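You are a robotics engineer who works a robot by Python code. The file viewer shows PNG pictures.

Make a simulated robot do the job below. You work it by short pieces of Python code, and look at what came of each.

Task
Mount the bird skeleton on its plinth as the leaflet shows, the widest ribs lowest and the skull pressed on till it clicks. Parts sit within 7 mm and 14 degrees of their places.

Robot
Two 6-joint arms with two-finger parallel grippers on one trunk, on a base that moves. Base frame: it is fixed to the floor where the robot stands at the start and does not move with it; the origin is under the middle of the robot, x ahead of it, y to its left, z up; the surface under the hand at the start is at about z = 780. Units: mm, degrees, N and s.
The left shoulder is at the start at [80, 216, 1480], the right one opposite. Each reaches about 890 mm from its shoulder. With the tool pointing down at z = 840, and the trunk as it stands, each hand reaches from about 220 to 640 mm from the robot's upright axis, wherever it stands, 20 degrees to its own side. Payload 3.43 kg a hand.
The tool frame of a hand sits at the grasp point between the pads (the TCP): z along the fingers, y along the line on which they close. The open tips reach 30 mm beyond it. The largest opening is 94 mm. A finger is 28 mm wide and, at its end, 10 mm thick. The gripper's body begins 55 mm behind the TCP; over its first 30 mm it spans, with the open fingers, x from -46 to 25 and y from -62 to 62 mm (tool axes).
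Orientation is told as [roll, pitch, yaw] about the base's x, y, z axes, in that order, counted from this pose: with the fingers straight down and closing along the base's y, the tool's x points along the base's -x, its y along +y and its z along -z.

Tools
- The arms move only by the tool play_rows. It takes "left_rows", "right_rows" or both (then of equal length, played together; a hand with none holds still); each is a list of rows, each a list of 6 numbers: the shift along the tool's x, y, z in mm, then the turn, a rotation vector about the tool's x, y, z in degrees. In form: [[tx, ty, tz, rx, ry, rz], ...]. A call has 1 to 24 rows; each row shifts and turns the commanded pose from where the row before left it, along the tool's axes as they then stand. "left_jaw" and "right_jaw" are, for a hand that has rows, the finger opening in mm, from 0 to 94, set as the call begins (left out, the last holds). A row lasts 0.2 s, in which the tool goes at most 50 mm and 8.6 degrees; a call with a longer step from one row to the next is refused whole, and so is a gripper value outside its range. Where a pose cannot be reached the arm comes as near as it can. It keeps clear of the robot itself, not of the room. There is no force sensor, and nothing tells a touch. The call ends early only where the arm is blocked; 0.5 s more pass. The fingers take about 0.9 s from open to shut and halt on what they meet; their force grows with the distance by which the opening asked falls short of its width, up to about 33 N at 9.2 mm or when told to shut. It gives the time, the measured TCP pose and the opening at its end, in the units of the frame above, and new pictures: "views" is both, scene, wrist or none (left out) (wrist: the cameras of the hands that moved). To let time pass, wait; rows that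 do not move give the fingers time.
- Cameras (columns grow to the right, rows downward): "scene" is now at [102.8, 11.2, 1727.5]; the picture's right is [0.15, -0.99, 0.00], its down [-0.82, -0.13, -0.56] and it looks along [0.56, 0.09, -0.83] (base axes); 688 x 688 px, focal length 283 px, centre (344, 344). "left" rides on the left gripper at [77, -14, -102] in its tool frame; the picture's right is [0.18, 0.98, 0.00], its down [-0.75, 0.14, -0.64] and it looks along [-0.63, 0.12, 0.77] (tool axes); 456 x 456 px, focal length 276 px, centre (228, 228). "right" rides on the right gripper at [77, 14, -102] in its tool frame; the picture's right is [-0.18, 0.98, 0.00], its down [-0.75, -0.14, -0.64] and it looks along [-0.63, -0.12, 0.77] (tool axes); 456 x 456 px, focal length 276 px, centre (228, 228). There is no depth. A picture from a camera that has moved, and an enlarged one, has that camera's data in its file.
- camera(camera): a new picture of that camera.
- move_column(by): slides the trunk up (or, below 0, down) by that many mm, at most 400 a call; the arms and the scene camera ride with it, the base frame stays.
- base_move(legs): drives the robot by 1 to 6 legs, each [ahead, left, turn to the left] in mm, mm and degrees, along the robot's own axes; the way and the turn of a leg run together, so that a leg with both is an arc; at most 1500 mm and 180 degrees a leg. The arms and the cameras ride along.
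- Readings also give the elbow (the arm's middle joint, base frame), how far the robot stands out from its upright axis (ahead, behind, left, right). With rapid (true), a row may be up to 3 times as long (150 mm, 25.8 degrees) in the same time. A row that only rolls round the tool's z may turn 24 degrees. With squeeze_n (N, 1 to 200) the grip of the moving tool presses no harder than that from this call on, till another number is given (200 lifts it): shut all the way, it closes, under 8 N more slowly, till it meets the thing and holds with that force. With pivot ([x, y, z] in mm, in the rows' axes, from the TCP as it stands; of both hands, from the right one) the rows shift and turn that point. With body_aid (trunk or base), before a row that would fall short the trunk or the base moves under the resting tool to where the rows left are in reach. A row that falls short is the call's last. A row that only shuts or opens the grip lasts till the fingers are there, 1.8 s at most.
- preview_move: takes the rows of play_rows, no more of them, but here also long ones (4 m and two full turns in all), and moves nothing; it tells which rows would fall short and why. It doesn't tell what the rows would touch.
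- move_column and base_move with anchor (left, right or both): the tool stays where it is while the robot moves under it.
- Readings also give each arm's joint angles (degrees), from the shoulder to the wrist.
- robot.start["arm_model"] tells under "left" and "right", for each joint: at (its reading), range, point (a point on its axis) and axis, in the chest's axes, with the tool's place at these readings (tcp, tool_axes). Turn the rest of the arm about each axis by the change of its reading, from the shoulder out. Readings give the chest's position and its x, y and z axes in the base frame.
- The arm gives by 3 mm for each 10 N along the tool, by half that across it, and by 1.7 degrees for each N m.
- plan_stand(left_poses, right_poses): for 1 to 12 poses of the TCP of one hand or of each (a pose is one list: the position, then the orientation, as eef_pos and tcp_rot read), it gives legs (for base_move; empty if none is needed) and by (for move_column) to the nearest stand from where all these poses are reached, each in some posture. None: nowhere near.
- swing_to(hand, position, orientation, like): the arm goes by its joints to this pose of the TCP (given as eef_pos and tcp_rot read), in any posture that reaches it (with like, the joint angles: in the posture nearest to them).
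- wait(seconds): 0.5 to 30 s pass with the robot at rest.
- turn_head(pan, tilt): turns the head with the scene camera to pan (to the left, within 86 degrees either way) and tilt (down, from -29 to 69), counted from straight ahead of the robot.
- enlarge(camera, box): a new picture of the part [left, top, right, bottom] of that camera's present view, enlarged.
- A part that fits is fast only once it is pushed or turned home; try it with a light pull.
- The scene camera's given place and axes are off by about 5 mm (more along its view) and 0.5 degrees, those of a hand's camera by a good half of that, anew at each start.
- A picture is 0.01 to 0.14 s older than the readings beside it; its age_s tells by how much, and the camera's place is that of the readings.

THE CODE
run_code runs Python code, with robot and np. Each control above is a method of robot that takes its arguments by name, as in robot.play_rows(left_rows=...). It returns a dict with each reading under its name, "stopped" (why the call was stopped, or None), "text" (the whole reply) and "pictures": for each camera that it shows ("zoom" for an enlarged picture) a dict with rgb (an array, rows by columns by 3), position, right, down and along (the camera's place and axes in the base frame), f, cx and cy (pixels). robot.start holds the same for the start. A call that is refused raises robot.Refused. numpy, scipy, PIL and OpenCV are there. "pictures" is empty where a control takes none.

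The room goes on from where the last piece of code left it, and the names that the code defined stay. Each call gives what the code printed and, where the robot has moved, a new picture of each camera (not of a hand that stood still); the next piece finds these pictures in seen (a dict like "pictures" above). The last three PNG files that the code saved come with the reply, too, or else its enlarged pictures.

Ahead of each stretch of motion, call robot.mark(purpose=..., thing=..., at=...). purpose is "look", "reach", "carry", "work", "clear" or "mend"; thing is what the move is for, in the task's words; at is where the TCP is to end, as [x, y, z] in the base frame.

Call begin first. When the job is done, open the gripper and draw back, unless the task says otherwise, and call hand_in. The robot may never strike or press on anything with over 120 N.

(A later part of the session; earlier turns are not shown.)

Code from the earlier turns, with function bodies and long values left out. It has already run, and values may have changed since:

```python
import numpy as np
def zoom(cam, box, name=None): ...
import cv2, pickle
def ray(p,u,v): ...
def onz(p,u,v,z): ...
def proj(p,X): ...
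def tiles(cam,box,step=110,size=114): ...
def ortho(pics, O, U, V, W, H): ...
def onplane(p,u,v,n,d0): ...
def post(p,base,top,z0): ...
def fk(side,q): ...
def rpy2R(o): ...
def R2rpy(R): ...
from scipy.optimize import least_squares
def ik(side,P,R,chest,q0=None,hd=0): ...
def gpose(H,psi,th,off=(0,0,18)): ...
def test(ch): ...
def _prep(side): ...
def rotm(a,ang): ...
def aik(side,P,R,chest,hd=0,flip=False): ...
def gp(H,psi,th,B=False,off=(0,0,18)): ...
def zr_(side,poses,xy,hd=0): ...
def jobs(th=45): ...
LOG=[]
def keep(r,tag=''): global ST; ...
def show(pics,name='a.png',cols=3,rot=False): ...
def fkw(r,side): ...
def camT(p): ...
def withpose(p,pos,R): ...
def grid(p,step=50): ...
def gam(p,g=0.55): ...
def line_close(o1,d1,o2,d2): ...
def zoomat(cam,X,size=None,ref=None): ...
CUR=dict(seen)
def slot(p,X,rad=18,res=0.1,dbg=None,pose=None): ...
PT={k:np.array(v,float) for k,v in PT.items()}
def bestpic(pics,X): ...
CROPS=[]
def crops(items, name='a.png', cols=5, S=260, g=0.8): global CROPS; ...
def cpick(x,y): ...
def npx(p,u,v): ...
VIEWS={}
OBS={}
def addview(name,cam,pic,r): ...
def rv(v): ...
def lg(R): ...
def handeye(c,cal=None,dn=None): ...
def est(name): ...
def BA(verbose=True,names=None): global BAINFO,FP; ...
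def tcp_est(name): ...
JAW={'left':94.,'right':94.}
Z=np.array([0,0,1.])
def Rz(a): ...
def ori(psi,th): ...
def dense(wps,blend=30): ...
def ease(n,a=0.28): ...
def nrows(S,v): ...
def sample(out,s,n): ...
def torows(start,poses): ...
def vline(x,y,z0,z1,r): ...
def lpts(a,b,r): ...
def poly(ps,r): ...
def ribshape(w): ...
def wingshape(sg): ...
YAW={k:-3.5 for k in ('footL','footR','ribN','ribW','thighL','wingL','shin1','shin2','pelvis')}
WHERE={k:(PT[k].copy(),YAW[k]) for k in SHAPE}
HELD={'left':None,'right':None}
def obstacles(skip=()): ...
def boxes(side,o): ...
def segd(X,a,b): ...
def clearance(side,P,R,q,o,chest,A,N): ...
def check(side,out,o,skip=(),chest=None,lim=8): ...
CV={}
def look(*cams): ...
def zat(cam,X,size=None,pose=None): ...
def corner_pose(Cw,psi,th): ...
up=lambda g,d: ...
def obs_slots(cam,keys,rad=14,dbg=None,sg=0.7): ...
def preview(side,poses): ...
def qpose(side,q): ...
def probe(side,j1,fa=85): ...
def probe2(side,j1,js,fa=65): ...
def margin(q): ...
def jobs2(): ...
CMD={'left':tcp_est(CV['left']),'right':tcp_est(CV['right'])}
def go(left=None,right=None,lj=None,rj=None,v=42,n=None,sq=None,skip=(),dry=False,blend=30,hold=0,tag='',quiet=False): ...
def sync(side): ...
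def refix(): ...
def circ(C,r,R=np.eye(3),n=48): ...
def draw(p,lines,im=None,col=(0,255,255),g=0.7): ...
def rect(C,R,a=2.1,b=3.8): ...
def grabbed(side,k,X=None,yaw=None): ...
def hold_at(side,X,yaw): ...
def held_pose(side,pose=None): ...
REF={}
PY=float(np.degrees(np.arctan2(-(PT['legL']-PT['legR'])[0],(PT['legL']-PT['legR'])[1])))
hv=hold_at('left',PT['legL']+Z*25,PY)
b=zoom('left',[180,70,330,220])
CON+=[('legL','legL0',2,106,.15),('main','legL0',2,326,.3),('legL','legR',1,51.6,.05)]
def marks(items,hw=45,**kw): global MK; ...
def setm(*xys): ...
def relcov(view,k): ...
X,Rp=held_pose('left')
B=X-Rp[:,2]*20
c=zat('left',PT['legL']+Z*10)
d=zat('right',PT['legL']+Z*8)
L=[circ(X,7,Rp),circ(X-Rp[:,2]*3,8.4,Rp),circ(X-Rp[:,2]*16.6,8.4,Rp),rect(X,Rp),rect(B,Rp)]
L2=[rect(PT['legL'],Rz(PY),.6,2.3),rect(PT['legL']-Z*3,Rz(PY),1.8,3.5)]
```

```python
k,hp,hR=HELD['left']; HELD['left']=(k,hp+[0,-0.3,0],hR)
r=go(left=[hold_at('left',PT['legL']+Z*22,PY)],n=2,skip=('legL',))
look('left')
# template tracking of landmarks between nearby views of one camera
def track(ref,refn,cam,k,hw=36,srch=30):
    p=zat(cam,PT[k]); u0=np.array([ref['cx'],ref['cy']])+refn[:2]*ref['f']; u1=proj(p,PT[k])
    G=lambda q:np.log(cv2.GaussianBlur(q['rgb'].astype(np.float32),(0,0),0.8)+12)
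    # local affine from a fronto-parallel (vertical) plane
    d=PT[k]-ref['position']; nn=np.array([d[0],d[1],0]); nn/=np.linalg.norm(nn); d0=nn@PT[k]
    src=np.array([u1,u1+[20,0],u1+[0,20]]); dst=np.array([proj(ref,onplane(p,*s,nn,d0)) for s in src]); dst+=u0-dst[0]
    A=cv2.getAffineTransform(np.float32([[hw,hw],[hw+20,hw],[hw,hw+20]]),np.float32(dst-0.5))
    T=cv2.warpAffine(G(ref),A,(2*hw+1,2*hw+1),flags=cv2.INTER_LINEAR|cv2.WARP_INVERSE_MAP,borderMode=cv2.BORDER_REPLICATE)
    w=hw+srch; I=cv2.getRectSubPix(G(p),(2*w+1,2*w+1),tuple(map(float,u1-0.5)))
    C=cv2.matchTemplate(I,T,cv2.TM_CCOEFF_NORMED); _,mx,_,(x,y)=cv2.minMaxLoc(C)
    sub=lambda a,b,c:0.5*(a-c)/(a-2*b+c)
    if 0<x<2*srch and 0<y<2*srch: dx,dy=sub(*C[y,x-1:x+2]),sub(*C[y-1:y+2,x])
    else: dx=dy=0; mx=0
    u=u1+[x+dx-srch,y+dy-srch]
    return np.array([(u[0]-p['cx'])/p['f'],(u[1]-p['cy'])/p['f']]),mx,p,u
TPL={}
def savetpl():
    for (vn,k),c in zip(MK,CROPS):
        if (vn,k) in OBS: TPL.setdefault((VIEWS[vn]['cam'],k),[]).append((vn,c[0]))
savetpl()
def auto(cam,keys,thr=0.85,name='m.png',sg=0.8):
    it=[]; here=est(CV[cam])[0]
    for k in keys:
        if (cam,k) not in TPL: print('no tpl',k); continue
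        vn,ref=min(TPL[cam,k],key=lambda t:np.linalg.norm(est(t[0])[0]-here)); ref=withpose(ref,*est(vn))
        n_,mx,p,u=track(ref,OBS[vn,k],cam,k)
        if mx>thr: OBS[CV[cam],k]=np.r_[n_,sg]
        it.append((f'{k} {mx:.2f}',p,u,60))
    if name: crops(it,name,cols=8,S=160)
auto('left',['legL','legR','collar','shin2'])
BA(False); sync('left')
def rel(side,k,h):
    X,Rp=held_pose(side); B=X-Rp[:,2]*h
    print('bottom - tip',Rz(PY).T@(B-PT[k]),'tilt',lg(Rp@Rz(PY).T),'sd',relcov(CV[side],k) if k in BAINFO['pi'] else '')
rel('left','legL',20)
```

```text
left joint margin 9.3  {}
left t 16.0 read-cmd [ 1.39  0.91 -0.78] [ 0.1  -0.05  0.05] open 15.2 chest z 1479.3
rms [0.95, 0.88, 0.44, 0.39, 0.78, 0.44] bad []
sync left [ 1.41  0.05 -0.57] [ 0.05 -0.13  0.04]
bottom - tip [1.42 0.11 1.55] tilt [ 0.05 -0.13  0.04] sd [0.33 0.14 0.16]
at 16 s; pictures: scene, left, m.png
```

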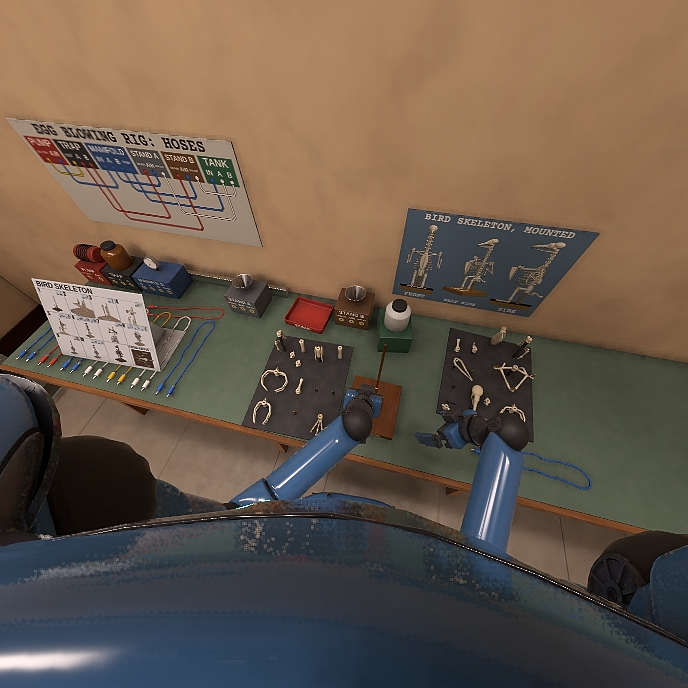

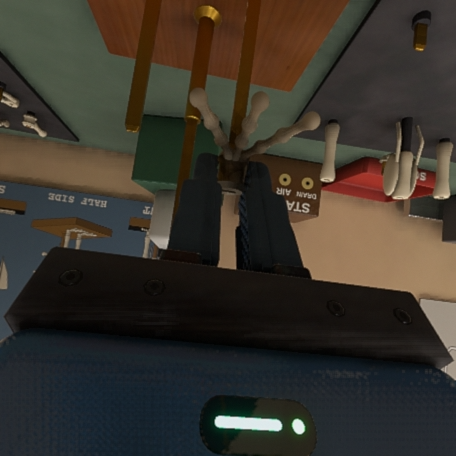

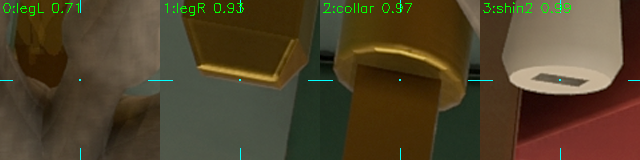

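```python
r=keep(robot.wait(seconds=1.0)); print(r['time'],np.array(r['left_eef_pos'])-CMD['left'][0],r['left_joint angles'],LOG[-2][1]['left_joint angles'],r['chest axes'],LOG[-2][1]['chest axes'])
look('left'); auto('left',['legR','collar','shin2'])
BA(False); sync('left'); rel('left','legL',20)
```

```text
17.0 [ 0.29  0.66 -0.12] [-40.6, -8.7, 0.0, 100.8, -28.4, -56.1, 42.3] [-40.8, -8.9, 0.0, 100.8, -29.0, -55.8, 42.8] [[1.0, -0.0027, -0.0001], [0.0027, 1.0, 0.0], [0.0001, 0.0, 1.0]] [[1.0, -0.0027, -0.0002], [0.0027, 1.0, 0.0], [0.0002, 0.0, 1.0]]
rms [0.93, 0.88, 0.43, 0.4, 0.76, 0.44] bad []
sync left [-0.35  0.24 -0.07] [-0.11  0.59 -0.13]
bottom - tip [0.75 0.14 1.32] tilt [-0.06  0.46 -0.09] sd [0.33 0.14 0.17]
at 17 s; pictures: scene, m.png
```

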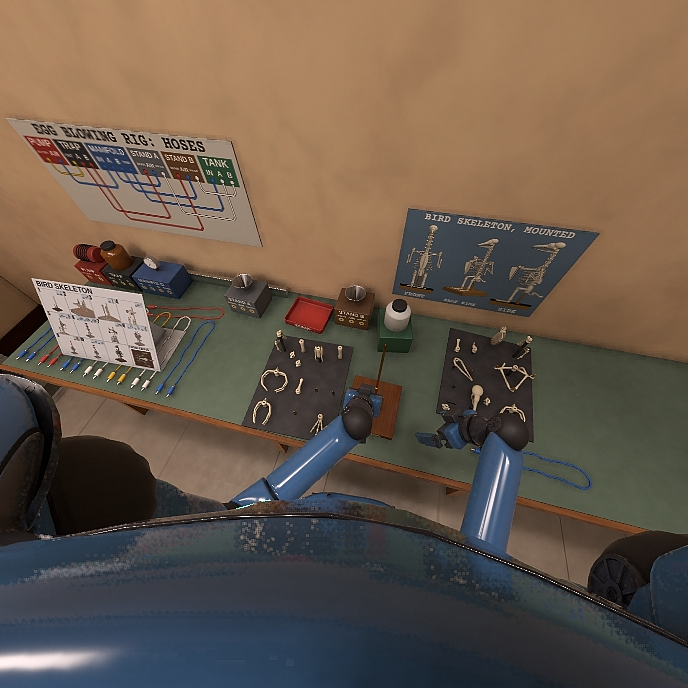

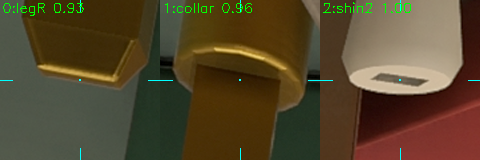

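```python
def shift(side,d,rot=(0,0,0)):
    P,R=CMD[side]; X,_=held_pose(side) if HELD[side] else (P,None); Q=rv(Rz(PY)@np.array(rot,float))
    return X+Q@(P-X)+Rz(PY)@np.array(d,float),Q@R
r=go(left=[shift('left',[-0.5,-0.1,-6.5])],n=3,skip=('legL',))
look('left'); auto('left',['legR','collar','shin2'],name=None)
BA(False); sync('left'); rel('left','legL',20)
b=zoom('left',[180,70,330,220]); d=robot.enlarge(camera='right',box=[262,188,338,264])['pictures']['zoom']
show([gam(REF['footL'][1]),gam(b),gam(d)],'a.png',3,rot=True)
```

```text
left joint margin 10.2  {}
left t 18.0 read-cmd [-0.56  0.76  1.75] [-0.05  0.12 -0.04] open 15.2 chest z 1479.7
rms [0.94, 0.88, 0.43, 0.4, 0.77, 0.44] bad []
sync left [-0.68  0.37  1.51] [ 0.03 -0.01  0.01]
bottom - tip [-0.47  0.36 -3.68] tilt [-0.03  0.45 -0.08] sd [0.33 0.14 0.16]
at 18 s; pictures: scene, left, a.png
```

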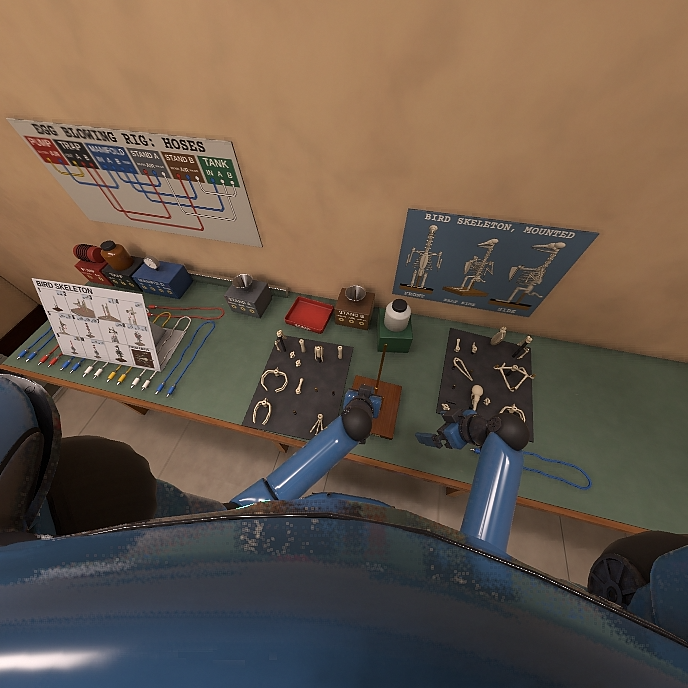

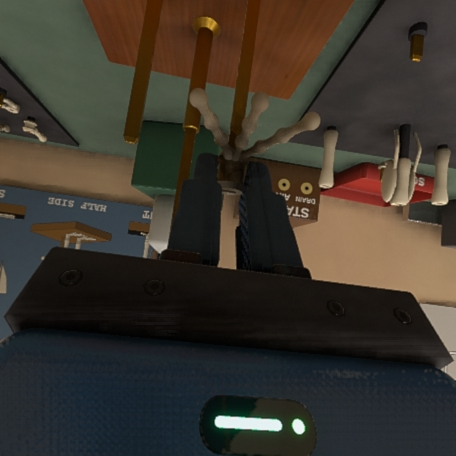

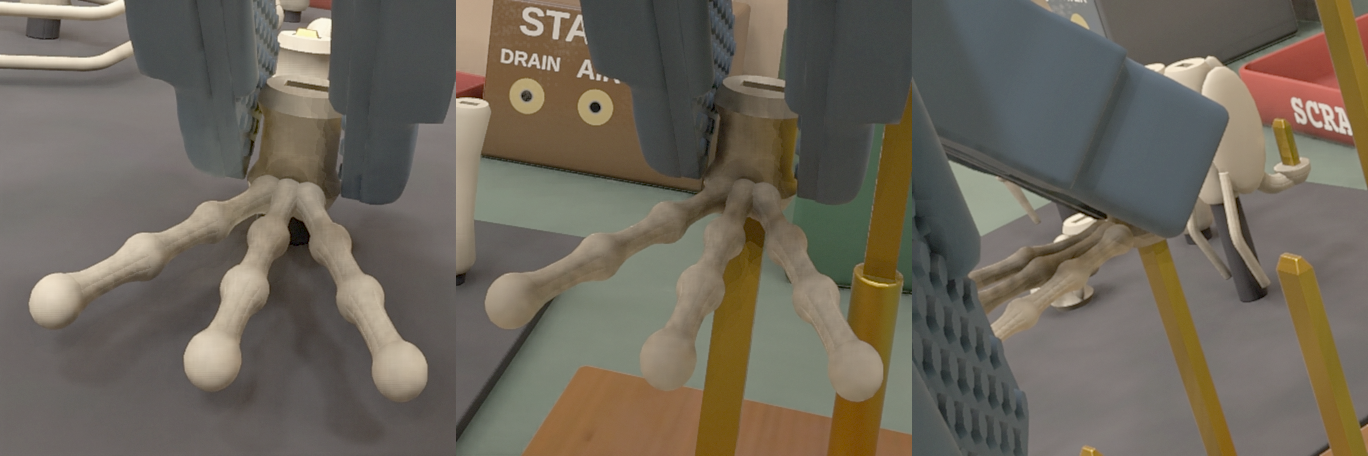

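```python
r=go(left=[shift('left',[0.2,-0.2,-10])],n=3,skip=('legL',))
look('left'); auto('left',['legR','collar','shin2'],name=None)
BA(False); sync('left'); rel('left','legL',20)
b=zoom('left',[180,70,330,220]); d=robot.enlarge(camera='right',box=[262,178,338,254])['pictures']['zoom']
show([gam(b),gam(d)],'a.png',3,rot=True)
```

```text
left joint margin 10.4  {}
left t 18.9 read-cmd [-0.75 -0.48 -0.96] [ 0.07  0.22 -0.01] open 15.2 chest z 1479.7
rms [0.98, 0.87, 0.46, 0.38, 0.78, 0.44] bad []
sync left [-0.45  0.03 -1.03] [0.04 0.15 0.01]
bottom - tip [ -0.85   0.18 -14.67] tilt [ 0.01  0.6  -0.07] sd [0.34 0.14 0.14]
at 19 s; pictures: scene, left, a.png
```

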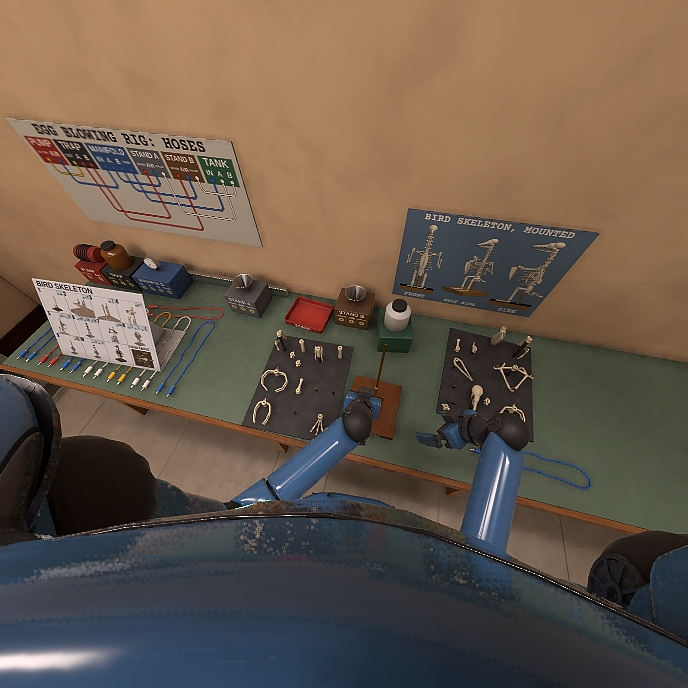

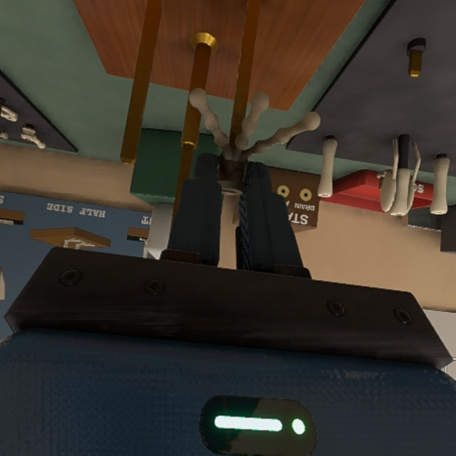

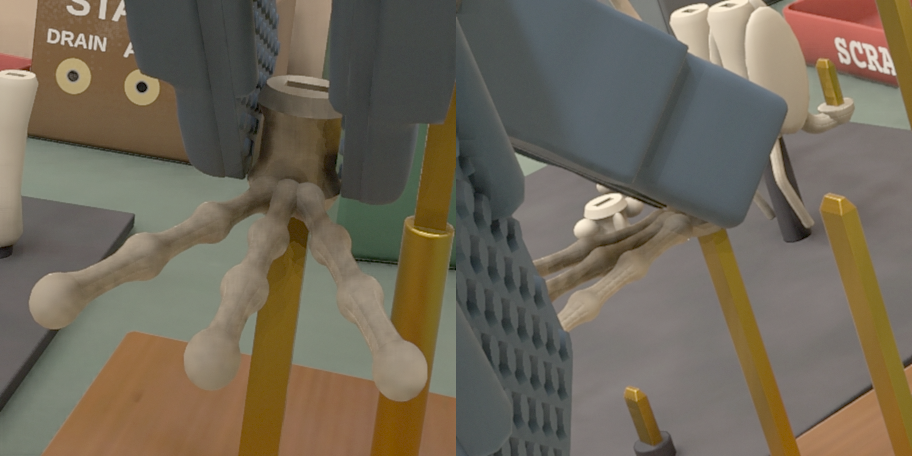

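```python
r=go(left=[shift('left',[0.3,-0.1,-90.3],[0,-0.3,0])],v=16,skip=('legL',))
look('left')
b=zoom('left',[180,70,330,220]); d=zat('right',PT['legL0']+Z*10)
sync('left'); X,Rp=held_pose('left'); print(Rz(PY).T@(X-PT['legL0']))
show([gam(b),gam(d)],'a.png',3,rot=True)
```

```text
left joint margin 10.3  {'tipA': (2.4, 'bench', 0.95), 'tipB': (2.4, 'bench', 0.95)}
left t 20.9 read-cmd [ 2.88 -0.48  1.14] [ 0.06 -0.34 -0.04] open 15.2 chest z 1479.9
sync left [ 1.82 -0.36  0.82] [ 0.04 -0.41  0.05]
[ 1.64 -0.07 21.87]
at 21 s; pictures: scene, left, a.png
```

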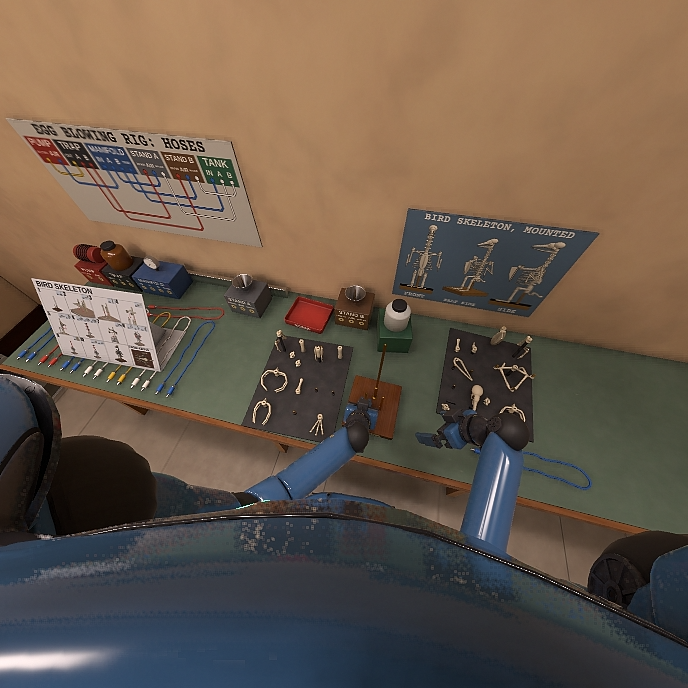

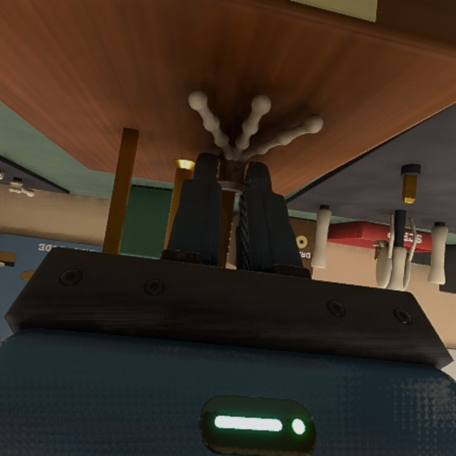

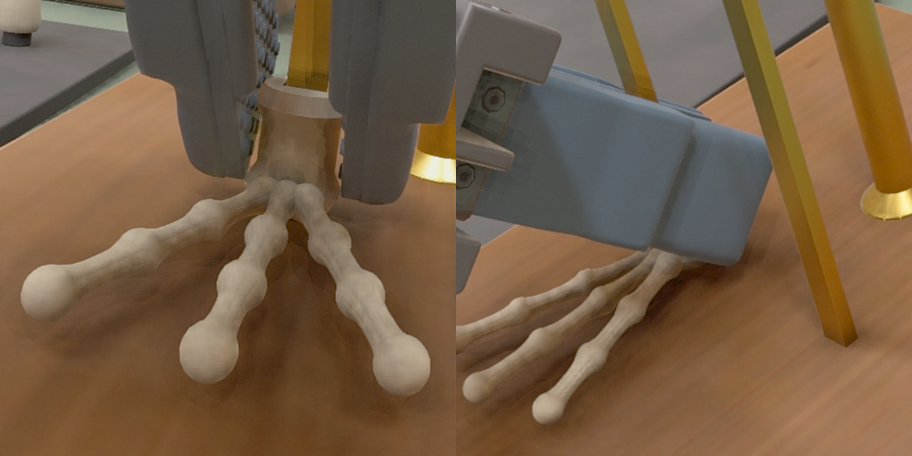

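```python
def release(side,k,X,yaw=None,jaw=30,d=(0,0,0)):
    robot.mark(purpose='clear',thing=NAME[k],at=CMD[side][0].round(1).tolist())
    tgt=shift(side,d); rows=torows(CMD[side],[tgt]) if np.any(d) else [[0]*6]
    r=keep(robot.play_rows(**{side+'_rows':rows+([[0]*6]*2 if np.any(d) else []),side+'_jaw':jaw})); CMD[side]=tgt; JAW[side]=jaw
    HELD[side]=None; WHERE[k]=(np.array(X,float),PY if yaw is None else yaw); print('released',r['time'],r[side+'_opening'])
NAME=dict(footL='foot',footR='foot',shin1='shin',shin2='shin',thighL='thigh',thighR='thigh',pelvis='pelvis',tail='tail',ribW='widest ribs',ribM='middle ribs',ribN='narrowest ribs',girdle='shoulder girdle',wingL='wing',wingR='wing',keel='breastbone',vA='neck vertebra',vB='neck vertebra',vC='neck vertebra',vD='neck vertebra',jaw='lower jaw',skull='skull')
def back(side,d):
    P,R=CMD[side]; return P-R[:,2]*d,R
release('left','footL',PT['legL0']+Z*20,jaw=32,d=(-0.8,0,-1.2))
g=corner_pose(PT['footR']-Z*18,-3.2,45)
robot.mark(purpose='reach',thing='foot',at=g[0].round(1).tolist())
r=go(left=[(*back('left',62),25),(g[0]+[0,-25,55],g[1],30),up(g,35)],v=34)
look('left'); dbg=[]
obs_slots('left',['footR','ribN','shin2'],dbg=dbg)
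BA(False); sync('left'); 
d=zat('right',PT['legL0']+Z*10); X=PT['legL0']+Z*20
show([draw(d,[circ(X,7),circ(X-Z*3,8.4)]),zat('left',PT['footR']-Z*9)],'a.png',rot=True)
```

```text
released 21.6 31.7
left joint margin 6.2  {'tipA': (2.2, 'bench', 0.0), 'tipB': (2.1, 'bench', 0.0)}
left t 23.6 read-cmd [ 2.63  0.83 -0.54] [-0.48  0.23 -0.29] open 31.7 chest z 1479.9
l13 footR [0.88 0.38] yaw -3.0 7.85x4.64
rms [0.95, 0.85, 0.46, 0.38, 0.76, 0.44] bad []
sync left [ 1.89  0.54 -0.6 ] [-0.48  0.18 -0.24]
at 24 s; pictures: scene, left, a.png
```

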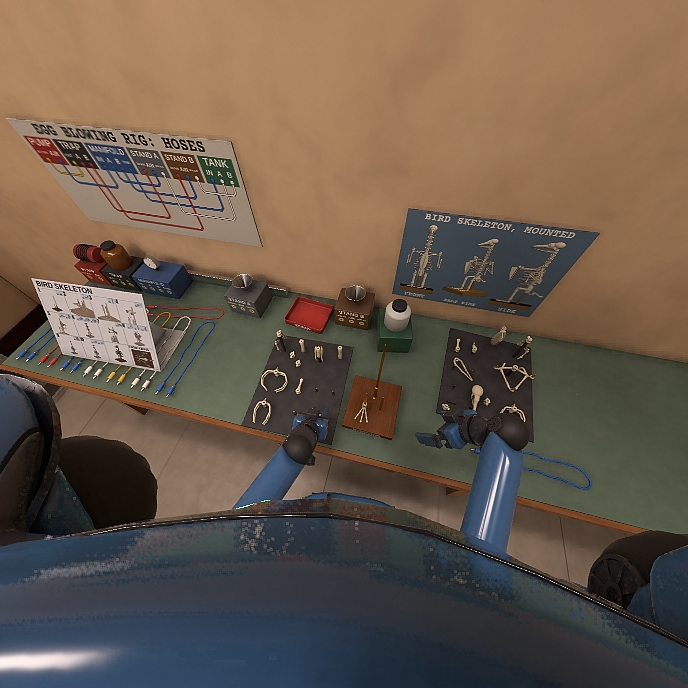

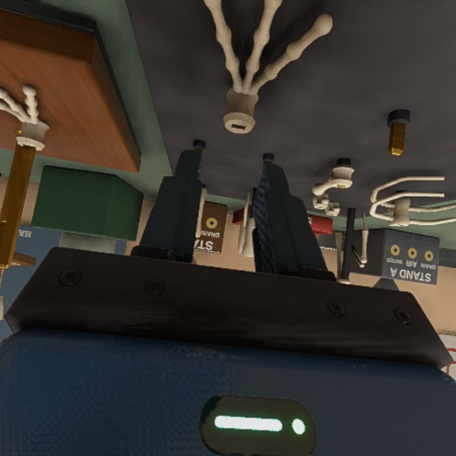

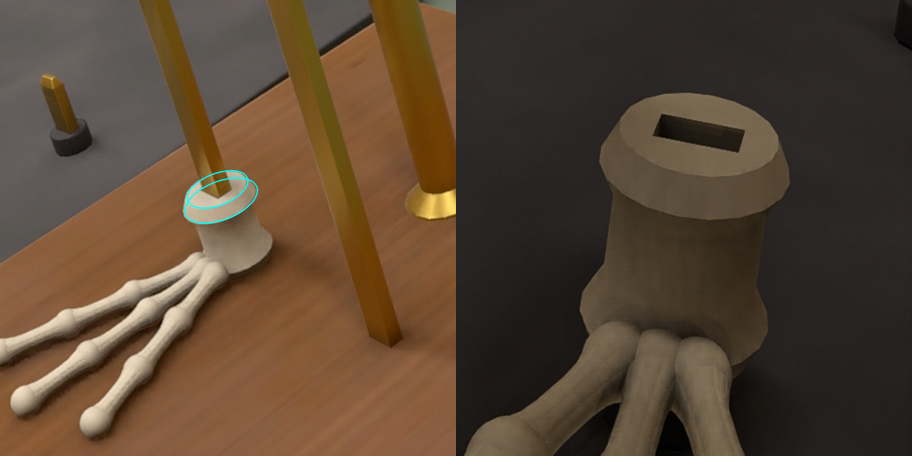

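```python
g=corner_pose(PT['footR']-Z*17.7+[-0.3,0,0],-3.1,45); YAW['footR']=-3.1
r=go(left=[g],v=20,skip=('footR','post_footR'))
look('left'); obs_slots('left',['footR'])
BA(False); sync('left'); F=PT['footR']; print(CMD['left'][1].T@(F-CMD['left'][0]),relcov(CV['left'],'footR'))
def hubl(F,R,h=20): return [circ(F,7,R),circ(F-R[:,2]*3,8.4,R),circ(F-R[:,2]*(h-3.2),8.4,R),rect(F,R)]
pz=zat('left',F-Z*9); show([draw(pz,hubl(F,Rz(-3.1)))],rot=True)
```

```text
left joint margin 29.9  {}
left t 24.5 read-cmd [0.03 0.5  0.4 ] [ 0.27 -0.22 -0.02] open 31.7 chest z 1479.9
l14 footR [ 3.83 -0.27] yaw -2.4 8.02x5.17
rms [0.94, 0.83, 0.46, 0.38, 0.76, 0.44] bad []
sync left [0.13 0.62 0.24] [ 0.23 -0.25  0.07]
[ 1.03 -0.75 17.44] [0.44 0.06 0.12]
at 24 s; pictures: scene, left, a.png
```

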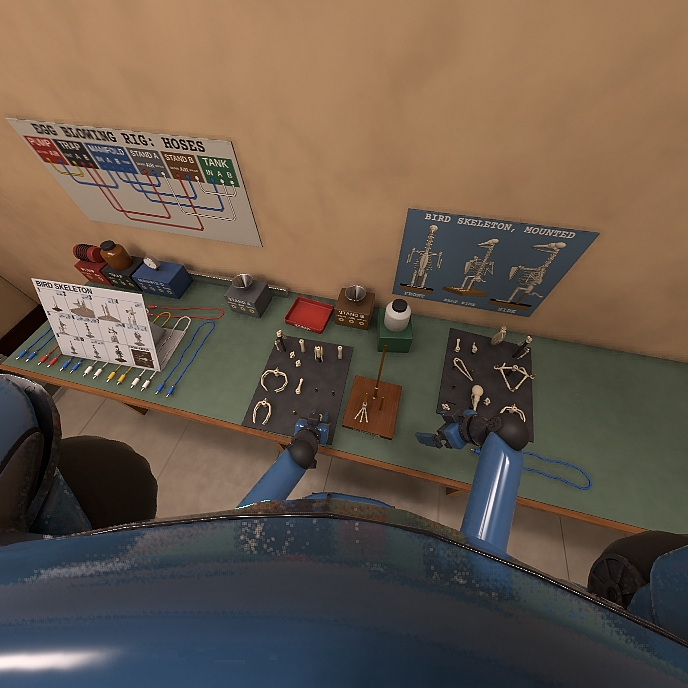

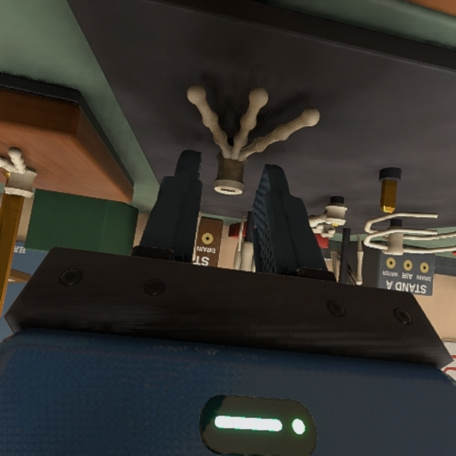

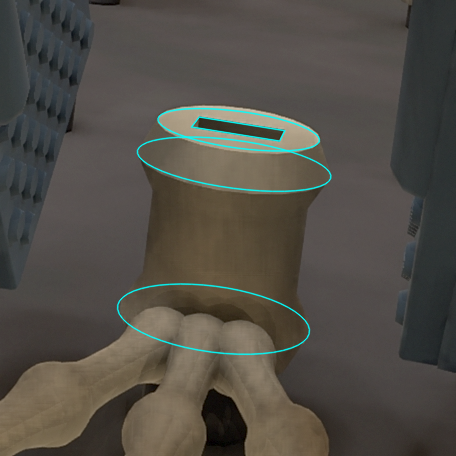

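```python
def close(side,d=(0,0,0),sq=12,n=4):
    P,R=CMD[side]; tgt=(P+np.array(d,float),R)
    r=keep(robot.play_rows(**{side+'_rows':torows(CMD[side],[tgt])+[[0]*6]*n,side+'_jaw':0,'squeeze_n':sq})); CMD[side]=tgt; JAW[side]=r[side+'_opening']; print('closed',r['time'],JAW[side])
def toolpic(side,box):
    return withpose(zoom(side,box),*handeye(side))
PRE=toolpic('left',[180,70,330,220]); PRE_pose=(CMD['left'][1].T@(PT['footR']-CMD['left'][0]),CMD['left'][1].T@Rz(-3.1))
close('left',(0,-0.7,0))
def trackpts(a,b,Xs,hw=22,srch=25,dbg=None):
    G=lambda q:np.log(cv2.GaussianBlur(q['rgb'].astype(np.float32).mean(2),(0,0),0.8)+12)
    E=lambda g:np.dstack([cv2.Sobel(g,cv2.CV_32F,1,0),cv2.Sobel(g,cv2.CV_32F,0,1)])
    out=[]
    for X in Xs:
        u=proj(a,X); u1=proj(b,X)
        sub=lambda I,w,c:np.dstack([cv2.getRectSubPix(np.ascontiguousarray(I[...,j]),(2*w+1,2*w+1),tuple(map(float,c-0.5))) for j in range(2)])
        C=cv2.matchTemplate(sub(E(G(b)),hw+srch,u1),sub(E(G(a)),hw,u),cv2.TM_CCORR_NORMED); _,mx,_,(x,y)=cv2.minMaxLoc(C)
        s=lambda a_,b_,c_:0.5*(a_-c_)/(a_-2*b_+c_)
        if 0<x<2*srch and 0<y<2*srch: out.append((u1+[x+s(*C[y,x-1:x+2])-srch,y+s(*C[y-1:y+2,x])-srch],mx))
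        else: out.append((u1,0))
    return out
def solve_inhand(pose0,Xp,obs,st=(1.5,1.5,1.5),sr=(1,1.5,2),spx=0.6):
    # obs: list of (pic,uv); returns part pose in the tool frame
    p0,R0_=pose0
    def f(x):
        R=R0_@rv(x[3:]); p=p0+R0_@x[:3]
        return np.concatenate([(proj(o[0],p+R@X)-o[1])/(o[2] if len(o)>2 else spx) for X,o in zip(Xp,obs)]+[x[:3]/st,x[3:]/sr])
    s=least_squares(f,np.zeros(6)); x=s.x; sd=np.sqrt(np.diag(np.linalg.inv(s.jac.T@s.jac)))
    print('in-hand change',x.round(2),'sd',sd.round(2),'res',np.abs(s.fun[:-6]).max().round(1))
    return p0+R0_@x[:3],R0_@rv(x[3:])
def partpt(pic,pose,u,v,axis,val):
    p,R=pose; n=R[:,axis]; return R.T@(onplane(pic,u,v,n,n@p+val)-p)
hv_now=toolpic('left',[180,70,330,220])
show([gam(PRE),gam(hv_now),gam(REF['footL'][1])],rot=False)
```

```text
closed 27.0 15.4
at 27 s; pictures: scene, left, a.png
```

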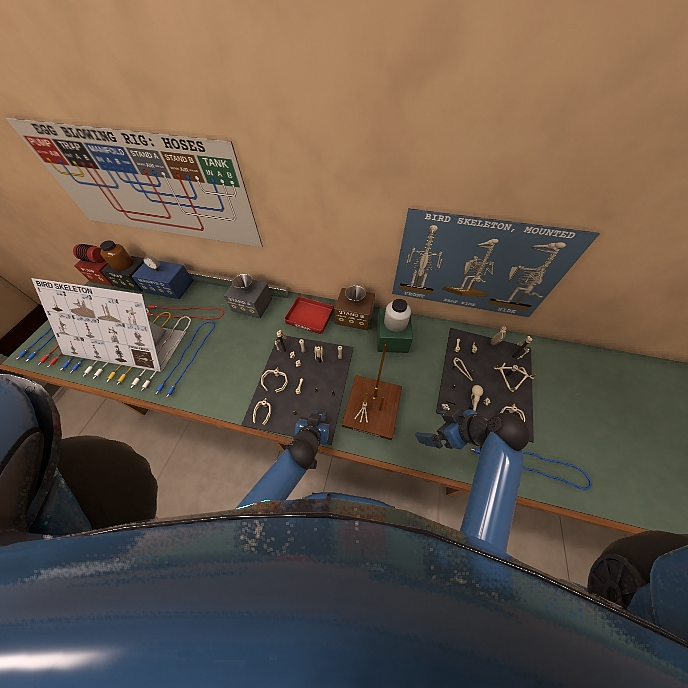

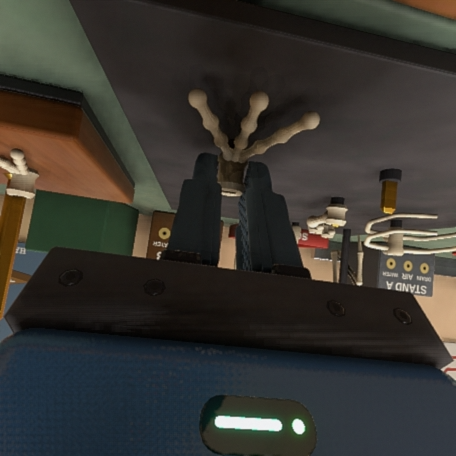

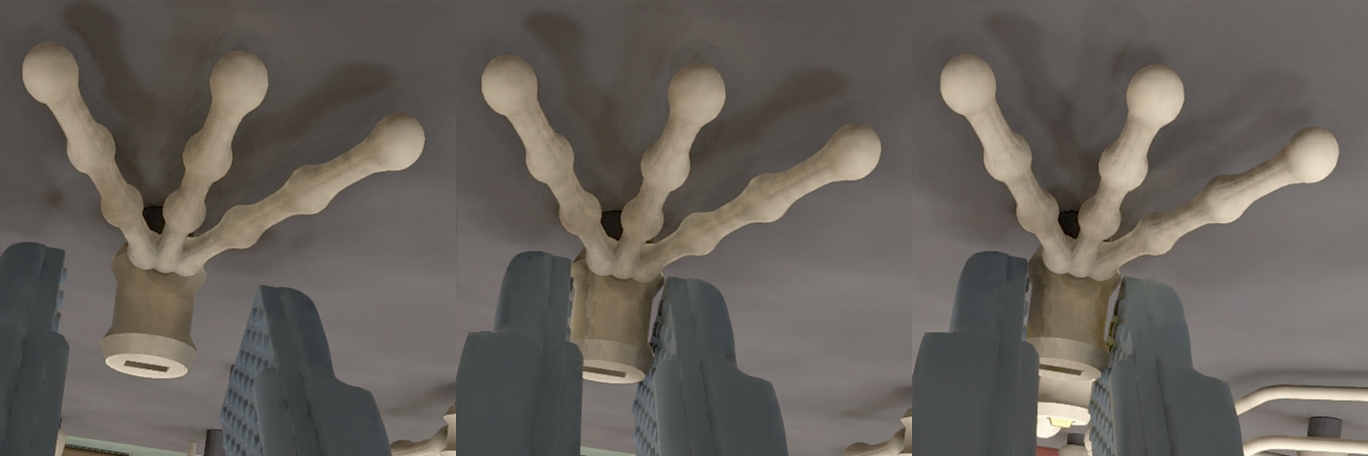

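```python
R45=ori(0,45)
poseA=(np.array([0.56,-0.17,17.21])+R45.T@[0.3,0,0],R45.T@np.eye(3))
refA=withpose(REF['footL'][1],*handeye('left'))
Xp=[partpt(refA,poseA,u-912,v,2,z) for u,v,z in ((968,84,-16.5),(1155,95,-16.5),(1312,155,-16.5),(1007,157,-16.5),(1125,170,-16.5),(1222,199,-16.5),(1066,371,0))]; print(np.array(Xp))
def inhand(side,ref,pose,Xp,box,hw=32,**kw):
    b=toolpic(side,box); ref=withpose(ref,*handeye(side)); tr=trackpts(ref,b,[pose[0]+pose[1]@X for X in Xp],hw=hw); print('match',[round(t[1],2) for t in tr])
    ok=[i for i,t in enumerate(tr) if t[1]>0.55]
    return solve_inhand(pose,[Xp[i] for i in ok],[(b,tr[i][0]) for i in ok],**kw),b
pz_,b=inhand('left',refA,poseA,Xp,[180,70,330,220])
HELD['left']=('footR',*pz_); WHERE.pop('footR')
hv=hold_at('left',PT['legR']+Z*24,PY)
robot.mark(purpose='carry',thing='foot',at=hold_at('left',PT['legR0']+Z*20,PY)[0].round(1).tolist())
c=CMD['left']
r=go(left=[(*up(c,45),18),(hv[0]+[-22,70,16],hv[1],40),(*up(hv,10),10),hv],v=28,skip=('post_footR',))
look('left'); pz_,b=inhand('left',refA,poseA,Xp,[180,70,330,220]); HELD['left']=('footR',*pz_)
marks([('left','legL'),('left','legR'),('left','collar'),('left','shin2'),('left','shin1')],hw=70)
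```

```text
[[-53.78 -19.72 -16.5 ]
 [-58.79  -0.52 -16.5 ]
 [-53.47  18.98 -16.5 ]
 [-39.08 -14.48 -16.5 ]
 [-41.62   0.03 -16.5 ]
 [-38.92  13.41 -16.5 ]
 [ -0.12   0.83   0.  ]]
match [0.96, 0.95, 0.9, 0.96, 0.96, 0.7, 0.79]
in-hand change [-0.14  0.05  0.36 -0.28 -0.46  0.27] sd [0.17 0.09 0.1  0.15 0.13 0.13] res 0.8
left joint margin 3.0 (array([-48.,  -4.,   0.,  96., -32., -60.,  48.]), 0.99) {'tipA': (7.4, 'legR', 0.99), 'tipB': (6.9, 'legR', 0.99), 'held': (1.0, 'legR', 0.99)}
left t 30.3 read-cmd [-0.76  1.44 -2.01] [ 0.1   0.13 -0.26] open 15.4 chest z 1479.9
match [0.56, 0.63, 0.59, 0.59, 0.56, 0.43, 0.85]
in-hand change [ 0.28  0.08  0.31 -0.41 -0.7   0.11] sd [0.18 0.09 0.11 0.17 0.14 0.14] res 1.6
at 30 s; pictures: scene, left, a.png
```

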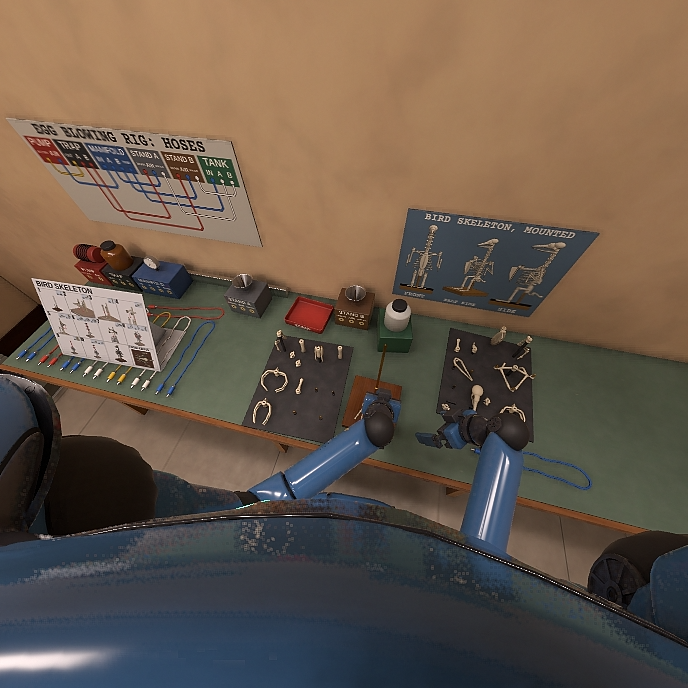

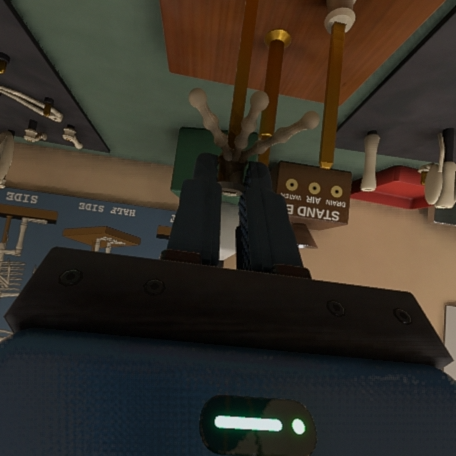

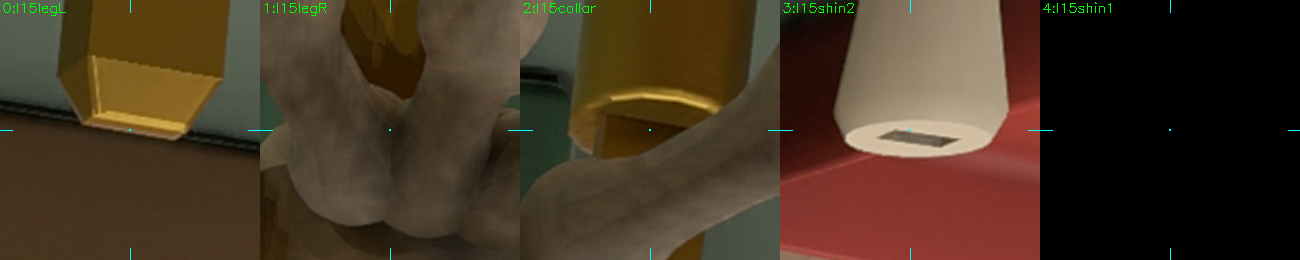

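```python
from scipy.ndimage import map_coordinates, gaussian_filter1d
setm((134,130),(918,138))
def rodline(cam,k,z,half=5,yaw=None,srch=22,dbg=None,sg=0.6,sec=(1.8,3.5),add=True):
    X=np.r_[PT[k][:2],z]; p=zat(cam,X); Rr_=Rz(PY if yaw is None else yaw)
    C=np.array([[a*sec[0],b*sec[1],0] for a in (1,-1) for b in (1,-1)])@Rr_.T
    u=proj(p,X); t=proj(p,X+Z)-u; t/=np.linalg.norm(t); nrm=np.array([-t[1],t[0]]); o=(proj(p,X+C)-u)@nrm; cl,cr=C[o.argmin()],C[o.argmax()]
    ss=np.arange(-srch,srch+.01,.25); G=[]
    im=np.log(p['rgb'].astype(np.float32)+15)
    for c in (cl,cr):
        U=proj(p,X+c+np.outer(np.linspace(-half,half,41),Z)); Q=U[:,None]+ss[None,:,None]*nrm-0.5
        pr=np.stack([map_coordinates(im[...,j],[Q[...,1],Q[...,0]],order=1,mode='nearest') for j in range(3)],-1)
        d=gaussian_filter1d(pr,3,axis=1,order=1); G.append(np.median(np.linalg.norm(d,axis=2),0))
    w=8; sc=np.array([[np.sqrt(G[0][i]*G[1][j]) if abs(i-j)<=w*2 else 0 for j in range(len(ss))] for i in range(len(ss))]); i,j=np.unravel_index(sc.argmax(),sc.shape)
    uu=u+nrm*(ss[i]+ss[j])/2; wd=o.max()-o.min()
    if dbg is not None:
        q=dict(p); q['rgb']=p['rgb'].copy()
        for c,s_ in ((cl,ss[i]),(cr,ss[j])):
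            U=proj(p,X+c+np.outer([-half,-half*.5],Z))+nrm*s_; cv2.polylines(q['rgb'],[np.round((U-.5)*16).astype(np.int32)],False,(0,255,255),1,cv2.LINE_AA,4)
        dbg.append((f'{k}{z:.0f} {ss[j]-ss[i]:+.1f}',q,uu,max(70,wd*0.9)))
    if add:
        nm=f'{k}@{CV[cam]}_{z:.0f}'; PT[nm]=X.copy(); CON.extend([(nm,k,0,0,.02),(nm,k,1,0,.02)]); OBS[CV[cam],nm]=np.r_[(uu[0]-p['cx'])/p['f'],(uu[1]-p['cy'])/p['f'],sg]
    return (ss[i]+ss[j])/2,ss[j]-ss[i],wd
dbg=[]
for k,z in (('legR',896),('legR',860),('legL',895),('legL',845)): print(rodline('left',k,z,dbg=dbg))
crops(dbg,'a.png',S=200)
# sockets of the brown box
def disc(p,X,r=3.0,srch=25):
    u=proj(p,X); g=cv2.GaussianBlur(p['rgb'].astype(np.float32),(0,0),0.7); R_=g[...,0]+g[...,1]-2*g[...,2]
    rp=p['f']*12/np.linalg.norm(X-p['position']); w=int(rp*1.2+srch); x0,y0=int(u[0]-w),int(u[1]-w)
    if x0<0 or y0<0 or x0+2*w>g.shape[1] or y0+2*w>g.shape[0]: return None
    L=(g[...,0]+g[...,1])[y0:y0+2*w,x0:x0+2*w]; Y=R_[y0:y0+2*w,x0:x0+2*w]; m=((Y>0.62*np.percentile(Y,98))&(L>0.68*np.percentile(L[Y>0.62*np.percentile(Y,98)],80))).astype(np.uint8)
    cs,hh=cv2.findContours(m,cv2.RETR_CCOMP,cv2.CHAIN_APPROX_NONE); best=None
    for c,h in zip(cs,hh[0]):
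        if h[3]<0 and h[2]>=0 and len(c)>20:
            (cx,cy),(a,b),an=cv2.fitEllipse(c); A=cv2.contourArea(c)
            if abs(A/(np.pi*a*b/4)-1)<0.03 and 0.55*2*rp<max(a,b)<1.5*2*rp:
                d=np.hypot(cx-w,cy-w)
                if best is None or d<best[0]: best=(d,np.array([cx+x0+.5,cy+y0+.5]))
    return None if best is None else best[1]
look('scene'); ps=withpose(zoom('scene',[300,250,415,365]),*est(CV['scene'])); pl=withpose(zoom('left',[275,150,351,226]),*est(CV['left']))
show([ps,pl],'b.png')
```

```text
(np.float64(-2.0), np.float64(-4.0), np.float64(82.1263370341457))
(np.float64(-3.0), np.float64(-3.0), np.float64(80.09181210333946))
(np.float64(-2.0), np.float64(-2.5), np.float64(89.52651565838522))
(np.float64(-2.25), np.float64(-2.0), np.float64(86.59113862962153))
at 30 s; pictures: a.png, b.png
```

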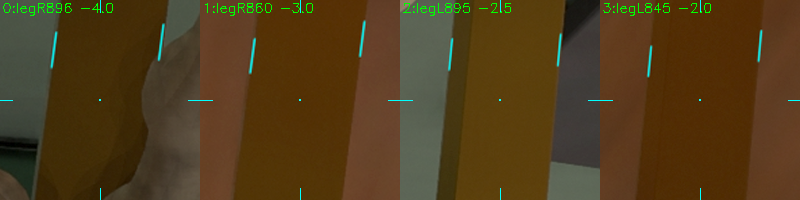

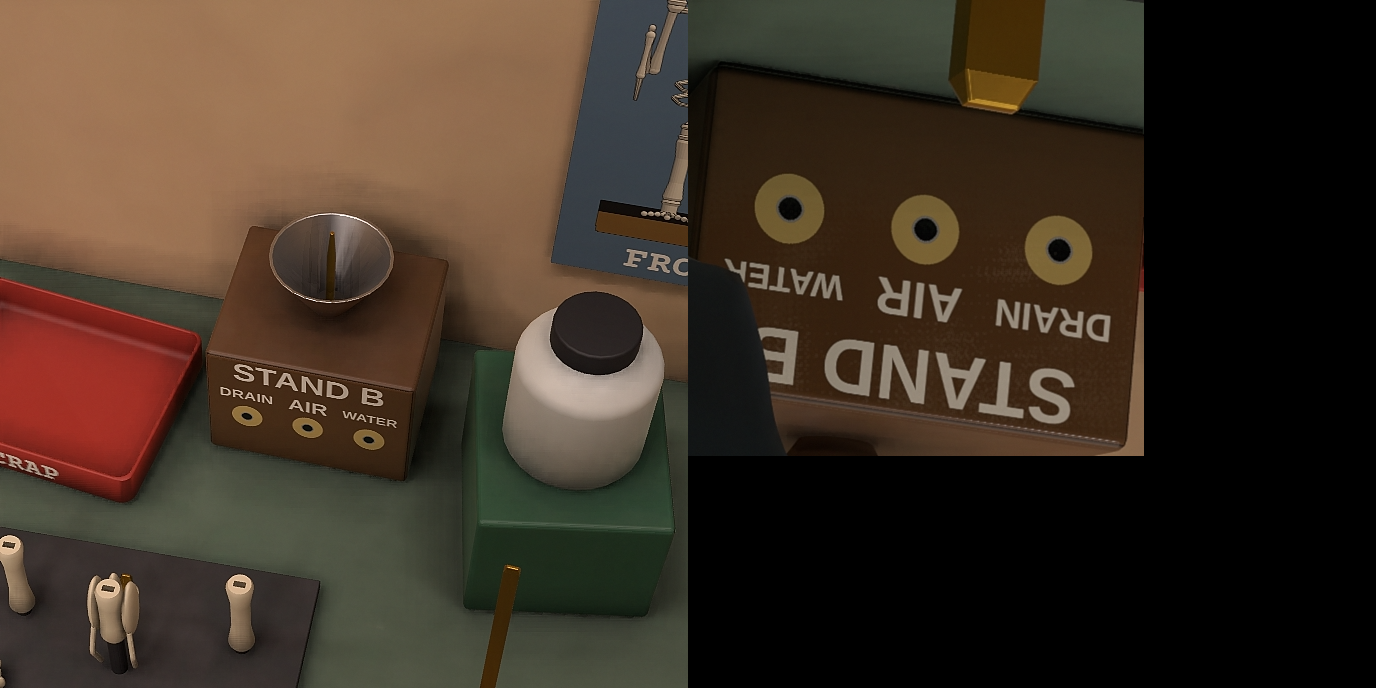

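```python
rodline.__defaults__=(5,None,22,None,0.6,(1.7,3.4),True)
for k,a,b in (('skD',(246,415),(1058-688,250)),('skA',(307,427),(925-688,229)),('skW',(368,439),(789-688,208))):
    PT[k],e=line_close(*ray(ps,*a),*ray(pl,*b))
    for p,vn in ((ps,CV['scene']),(pl,CV['left'])):
        u=disc(p,PT[k]); print(k,PT[k],e,u)
        if u is not None: OBS[vn,k]=np.r_[(u[0]-p['cx'])/p['f'],(u[1]-p['cy'])/p['f'],0.6]
def discs(cam,keys=('skD','skA','skW')):
    ok=[]
    for k in keys:
        uv=proj(withpose(CUR[cam],*est(CV[cam])),PT[k]); N=688 if cam=='scene' else 456
        if not(12<uv[0]<N-12 and 12<uv[1]<N-12): continue
        p=zat(cam,PT[k]); u=disc(p,PT[k])
        if u is not None and np.linalg.norm(u-proj(p,PT[k]))<25: OBS[CV[cam],k]=np.r_[(u[0]-p['cx'])/p['f'],(u[1]-p['cy'])/p['f'],0.6]; ok.append(k)
    print('discs',ok)
OBS[CV['scene'],'main']=npx(ps,511.5,568.5)
obs_slots('scene',['ribN','ribW','vA','vB','shin1','shin2','pelvis','vC','vD','jaw','girdle'])
BA(False); sync('left'); rel('left','legR',20)
show([np.zeros((8,8,3),np.uint8)])
```

```text
skD [933.06 315.86 824.42] 0.6553812602843936 [247.14 415.98]
skD [933.06 315.86 824.42] 0.6553812602843936 [370.51 250.39]
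skA [928.72 273.93 824.38] 1.0148589487778439 [307.71 427.82]
skA [928.72 273.93 824.38] 1.0148589487778439 [237.24 229.77]
skW [924.6  232.12 824.32] 0.6918731609131277 [368.83 439.59]
skW [924.6  232.12 824.32] 0.6918731609131277 [101.51 208.86]
s16 ribN [ 0.46 -0.23] yaw -3.8 8.10x4.44
s16 ribW [ 0.27 -0.27] yaw -3.4 8.20x4.58
s16 vA [ 0.2  -0.39] yaw 83.1 8.01x4.54
s16 vB [ 0.38 -0.33] yaw 83.9 7.94x4.72
s16 shin1 [ 0.23 -0.31] yaw -3.3 8.18x4.64
s16 shin2 [ 0.32 -0.38] yaw -3.3 7.93x4.70
s16 pelvis [ 0.48 -0.29] yaw -3.1 8.15x4.51
s16 vC [ 0.43 -0.11] yaw -35.2 7.84x4.38
s16 vD [ 0.43 -0.1 ] yaw 79.2 7.97x4.58
s16 jaw [ 0.18 -0.14] yaw 32.0 8.01x4.80
s16 girdle [0.33 0.04] yaw -10.1 8.08x4.76
rms [0.92, 0.84, 0.44, 0.39, 0.78, 0.4] bad []
sync left [-0.45  1.16 -2.14] [-0.    0.19 -0.33]
bottom - tip [-0.21  0.99  1.74] tilt [-0.17 -0.03 -0.48] sd [0.21 0.05 0.12]
at 30 s; pictures: a.png
```

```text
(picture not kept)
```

```python
def rows(side,poses,**kw):
    r=keep(robot.play_rows(**{side+'_rows':torows(CMD[side],poses)},**kw)); CMD[side]=poses[-1]
    print(side,'t',r['time'],'read-cmd',np.array(r[side+'_eef_pos'])-CMD[side][0],lg(rpy2R(r[side+'_tcp_rot'])@CMD[side][1].T),'open',r[side+'_opening'],r['stopped'] or '', 'OUT OF REACH '+r['text'] if 'out of reach' in r['text'] else '')
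    return r
def enter(side,dx,dy,depth,rot=(0,0,0),first=0.4):
    return rows(side,[shift(side,[dx,dy,-z],rot) for z in (first,first+1.2,depth*0.45,depth*0.75,depth)])
r=enter('left',0.2,-0.9,10,(0,0,0.4))
look('left'); pz_,b=inhand('left',refA,poseA,Xp,[180,70,330,220]); HELD['left']=('footR',*pz_)
for k,z in (('legR',880),('legL',895),('legL',845)): rodline('left',k,z)
discs('left'); BA(False); sync('left'); rel('left','legR',20)
show([gam(b)],rot=True)
```

```text
left t 31.5 read-cmd [-0.48 -0.82  1.03] [ 0.17 -0.07  0.23] open 15.4  
match [0.46, 0.63, 0.6, 0.48, 0.56, 0.42, 0.7]
in-hand change [ 0.07  0.03  0.31 -0.03 -0.64  0.23] sd [0.31 0.11 0.13 0.29 0.19 0.16] res 0.7
discs ['skD', 'skA', 'skW']
rms [0.92, 0.83, 0.43, 0.4, 0.79, 0.37] bad []
sync left [-0.66 -0.64  1.37] [ 0.22 -0.13  0.32]
bottom - tip [-0.75 -0.3  -6.85] tilt [ 0.44 -0.15  0.36] sd [0.23 0.06 0.3 ]
at 32 s; pictures: scene, left, a.png
```

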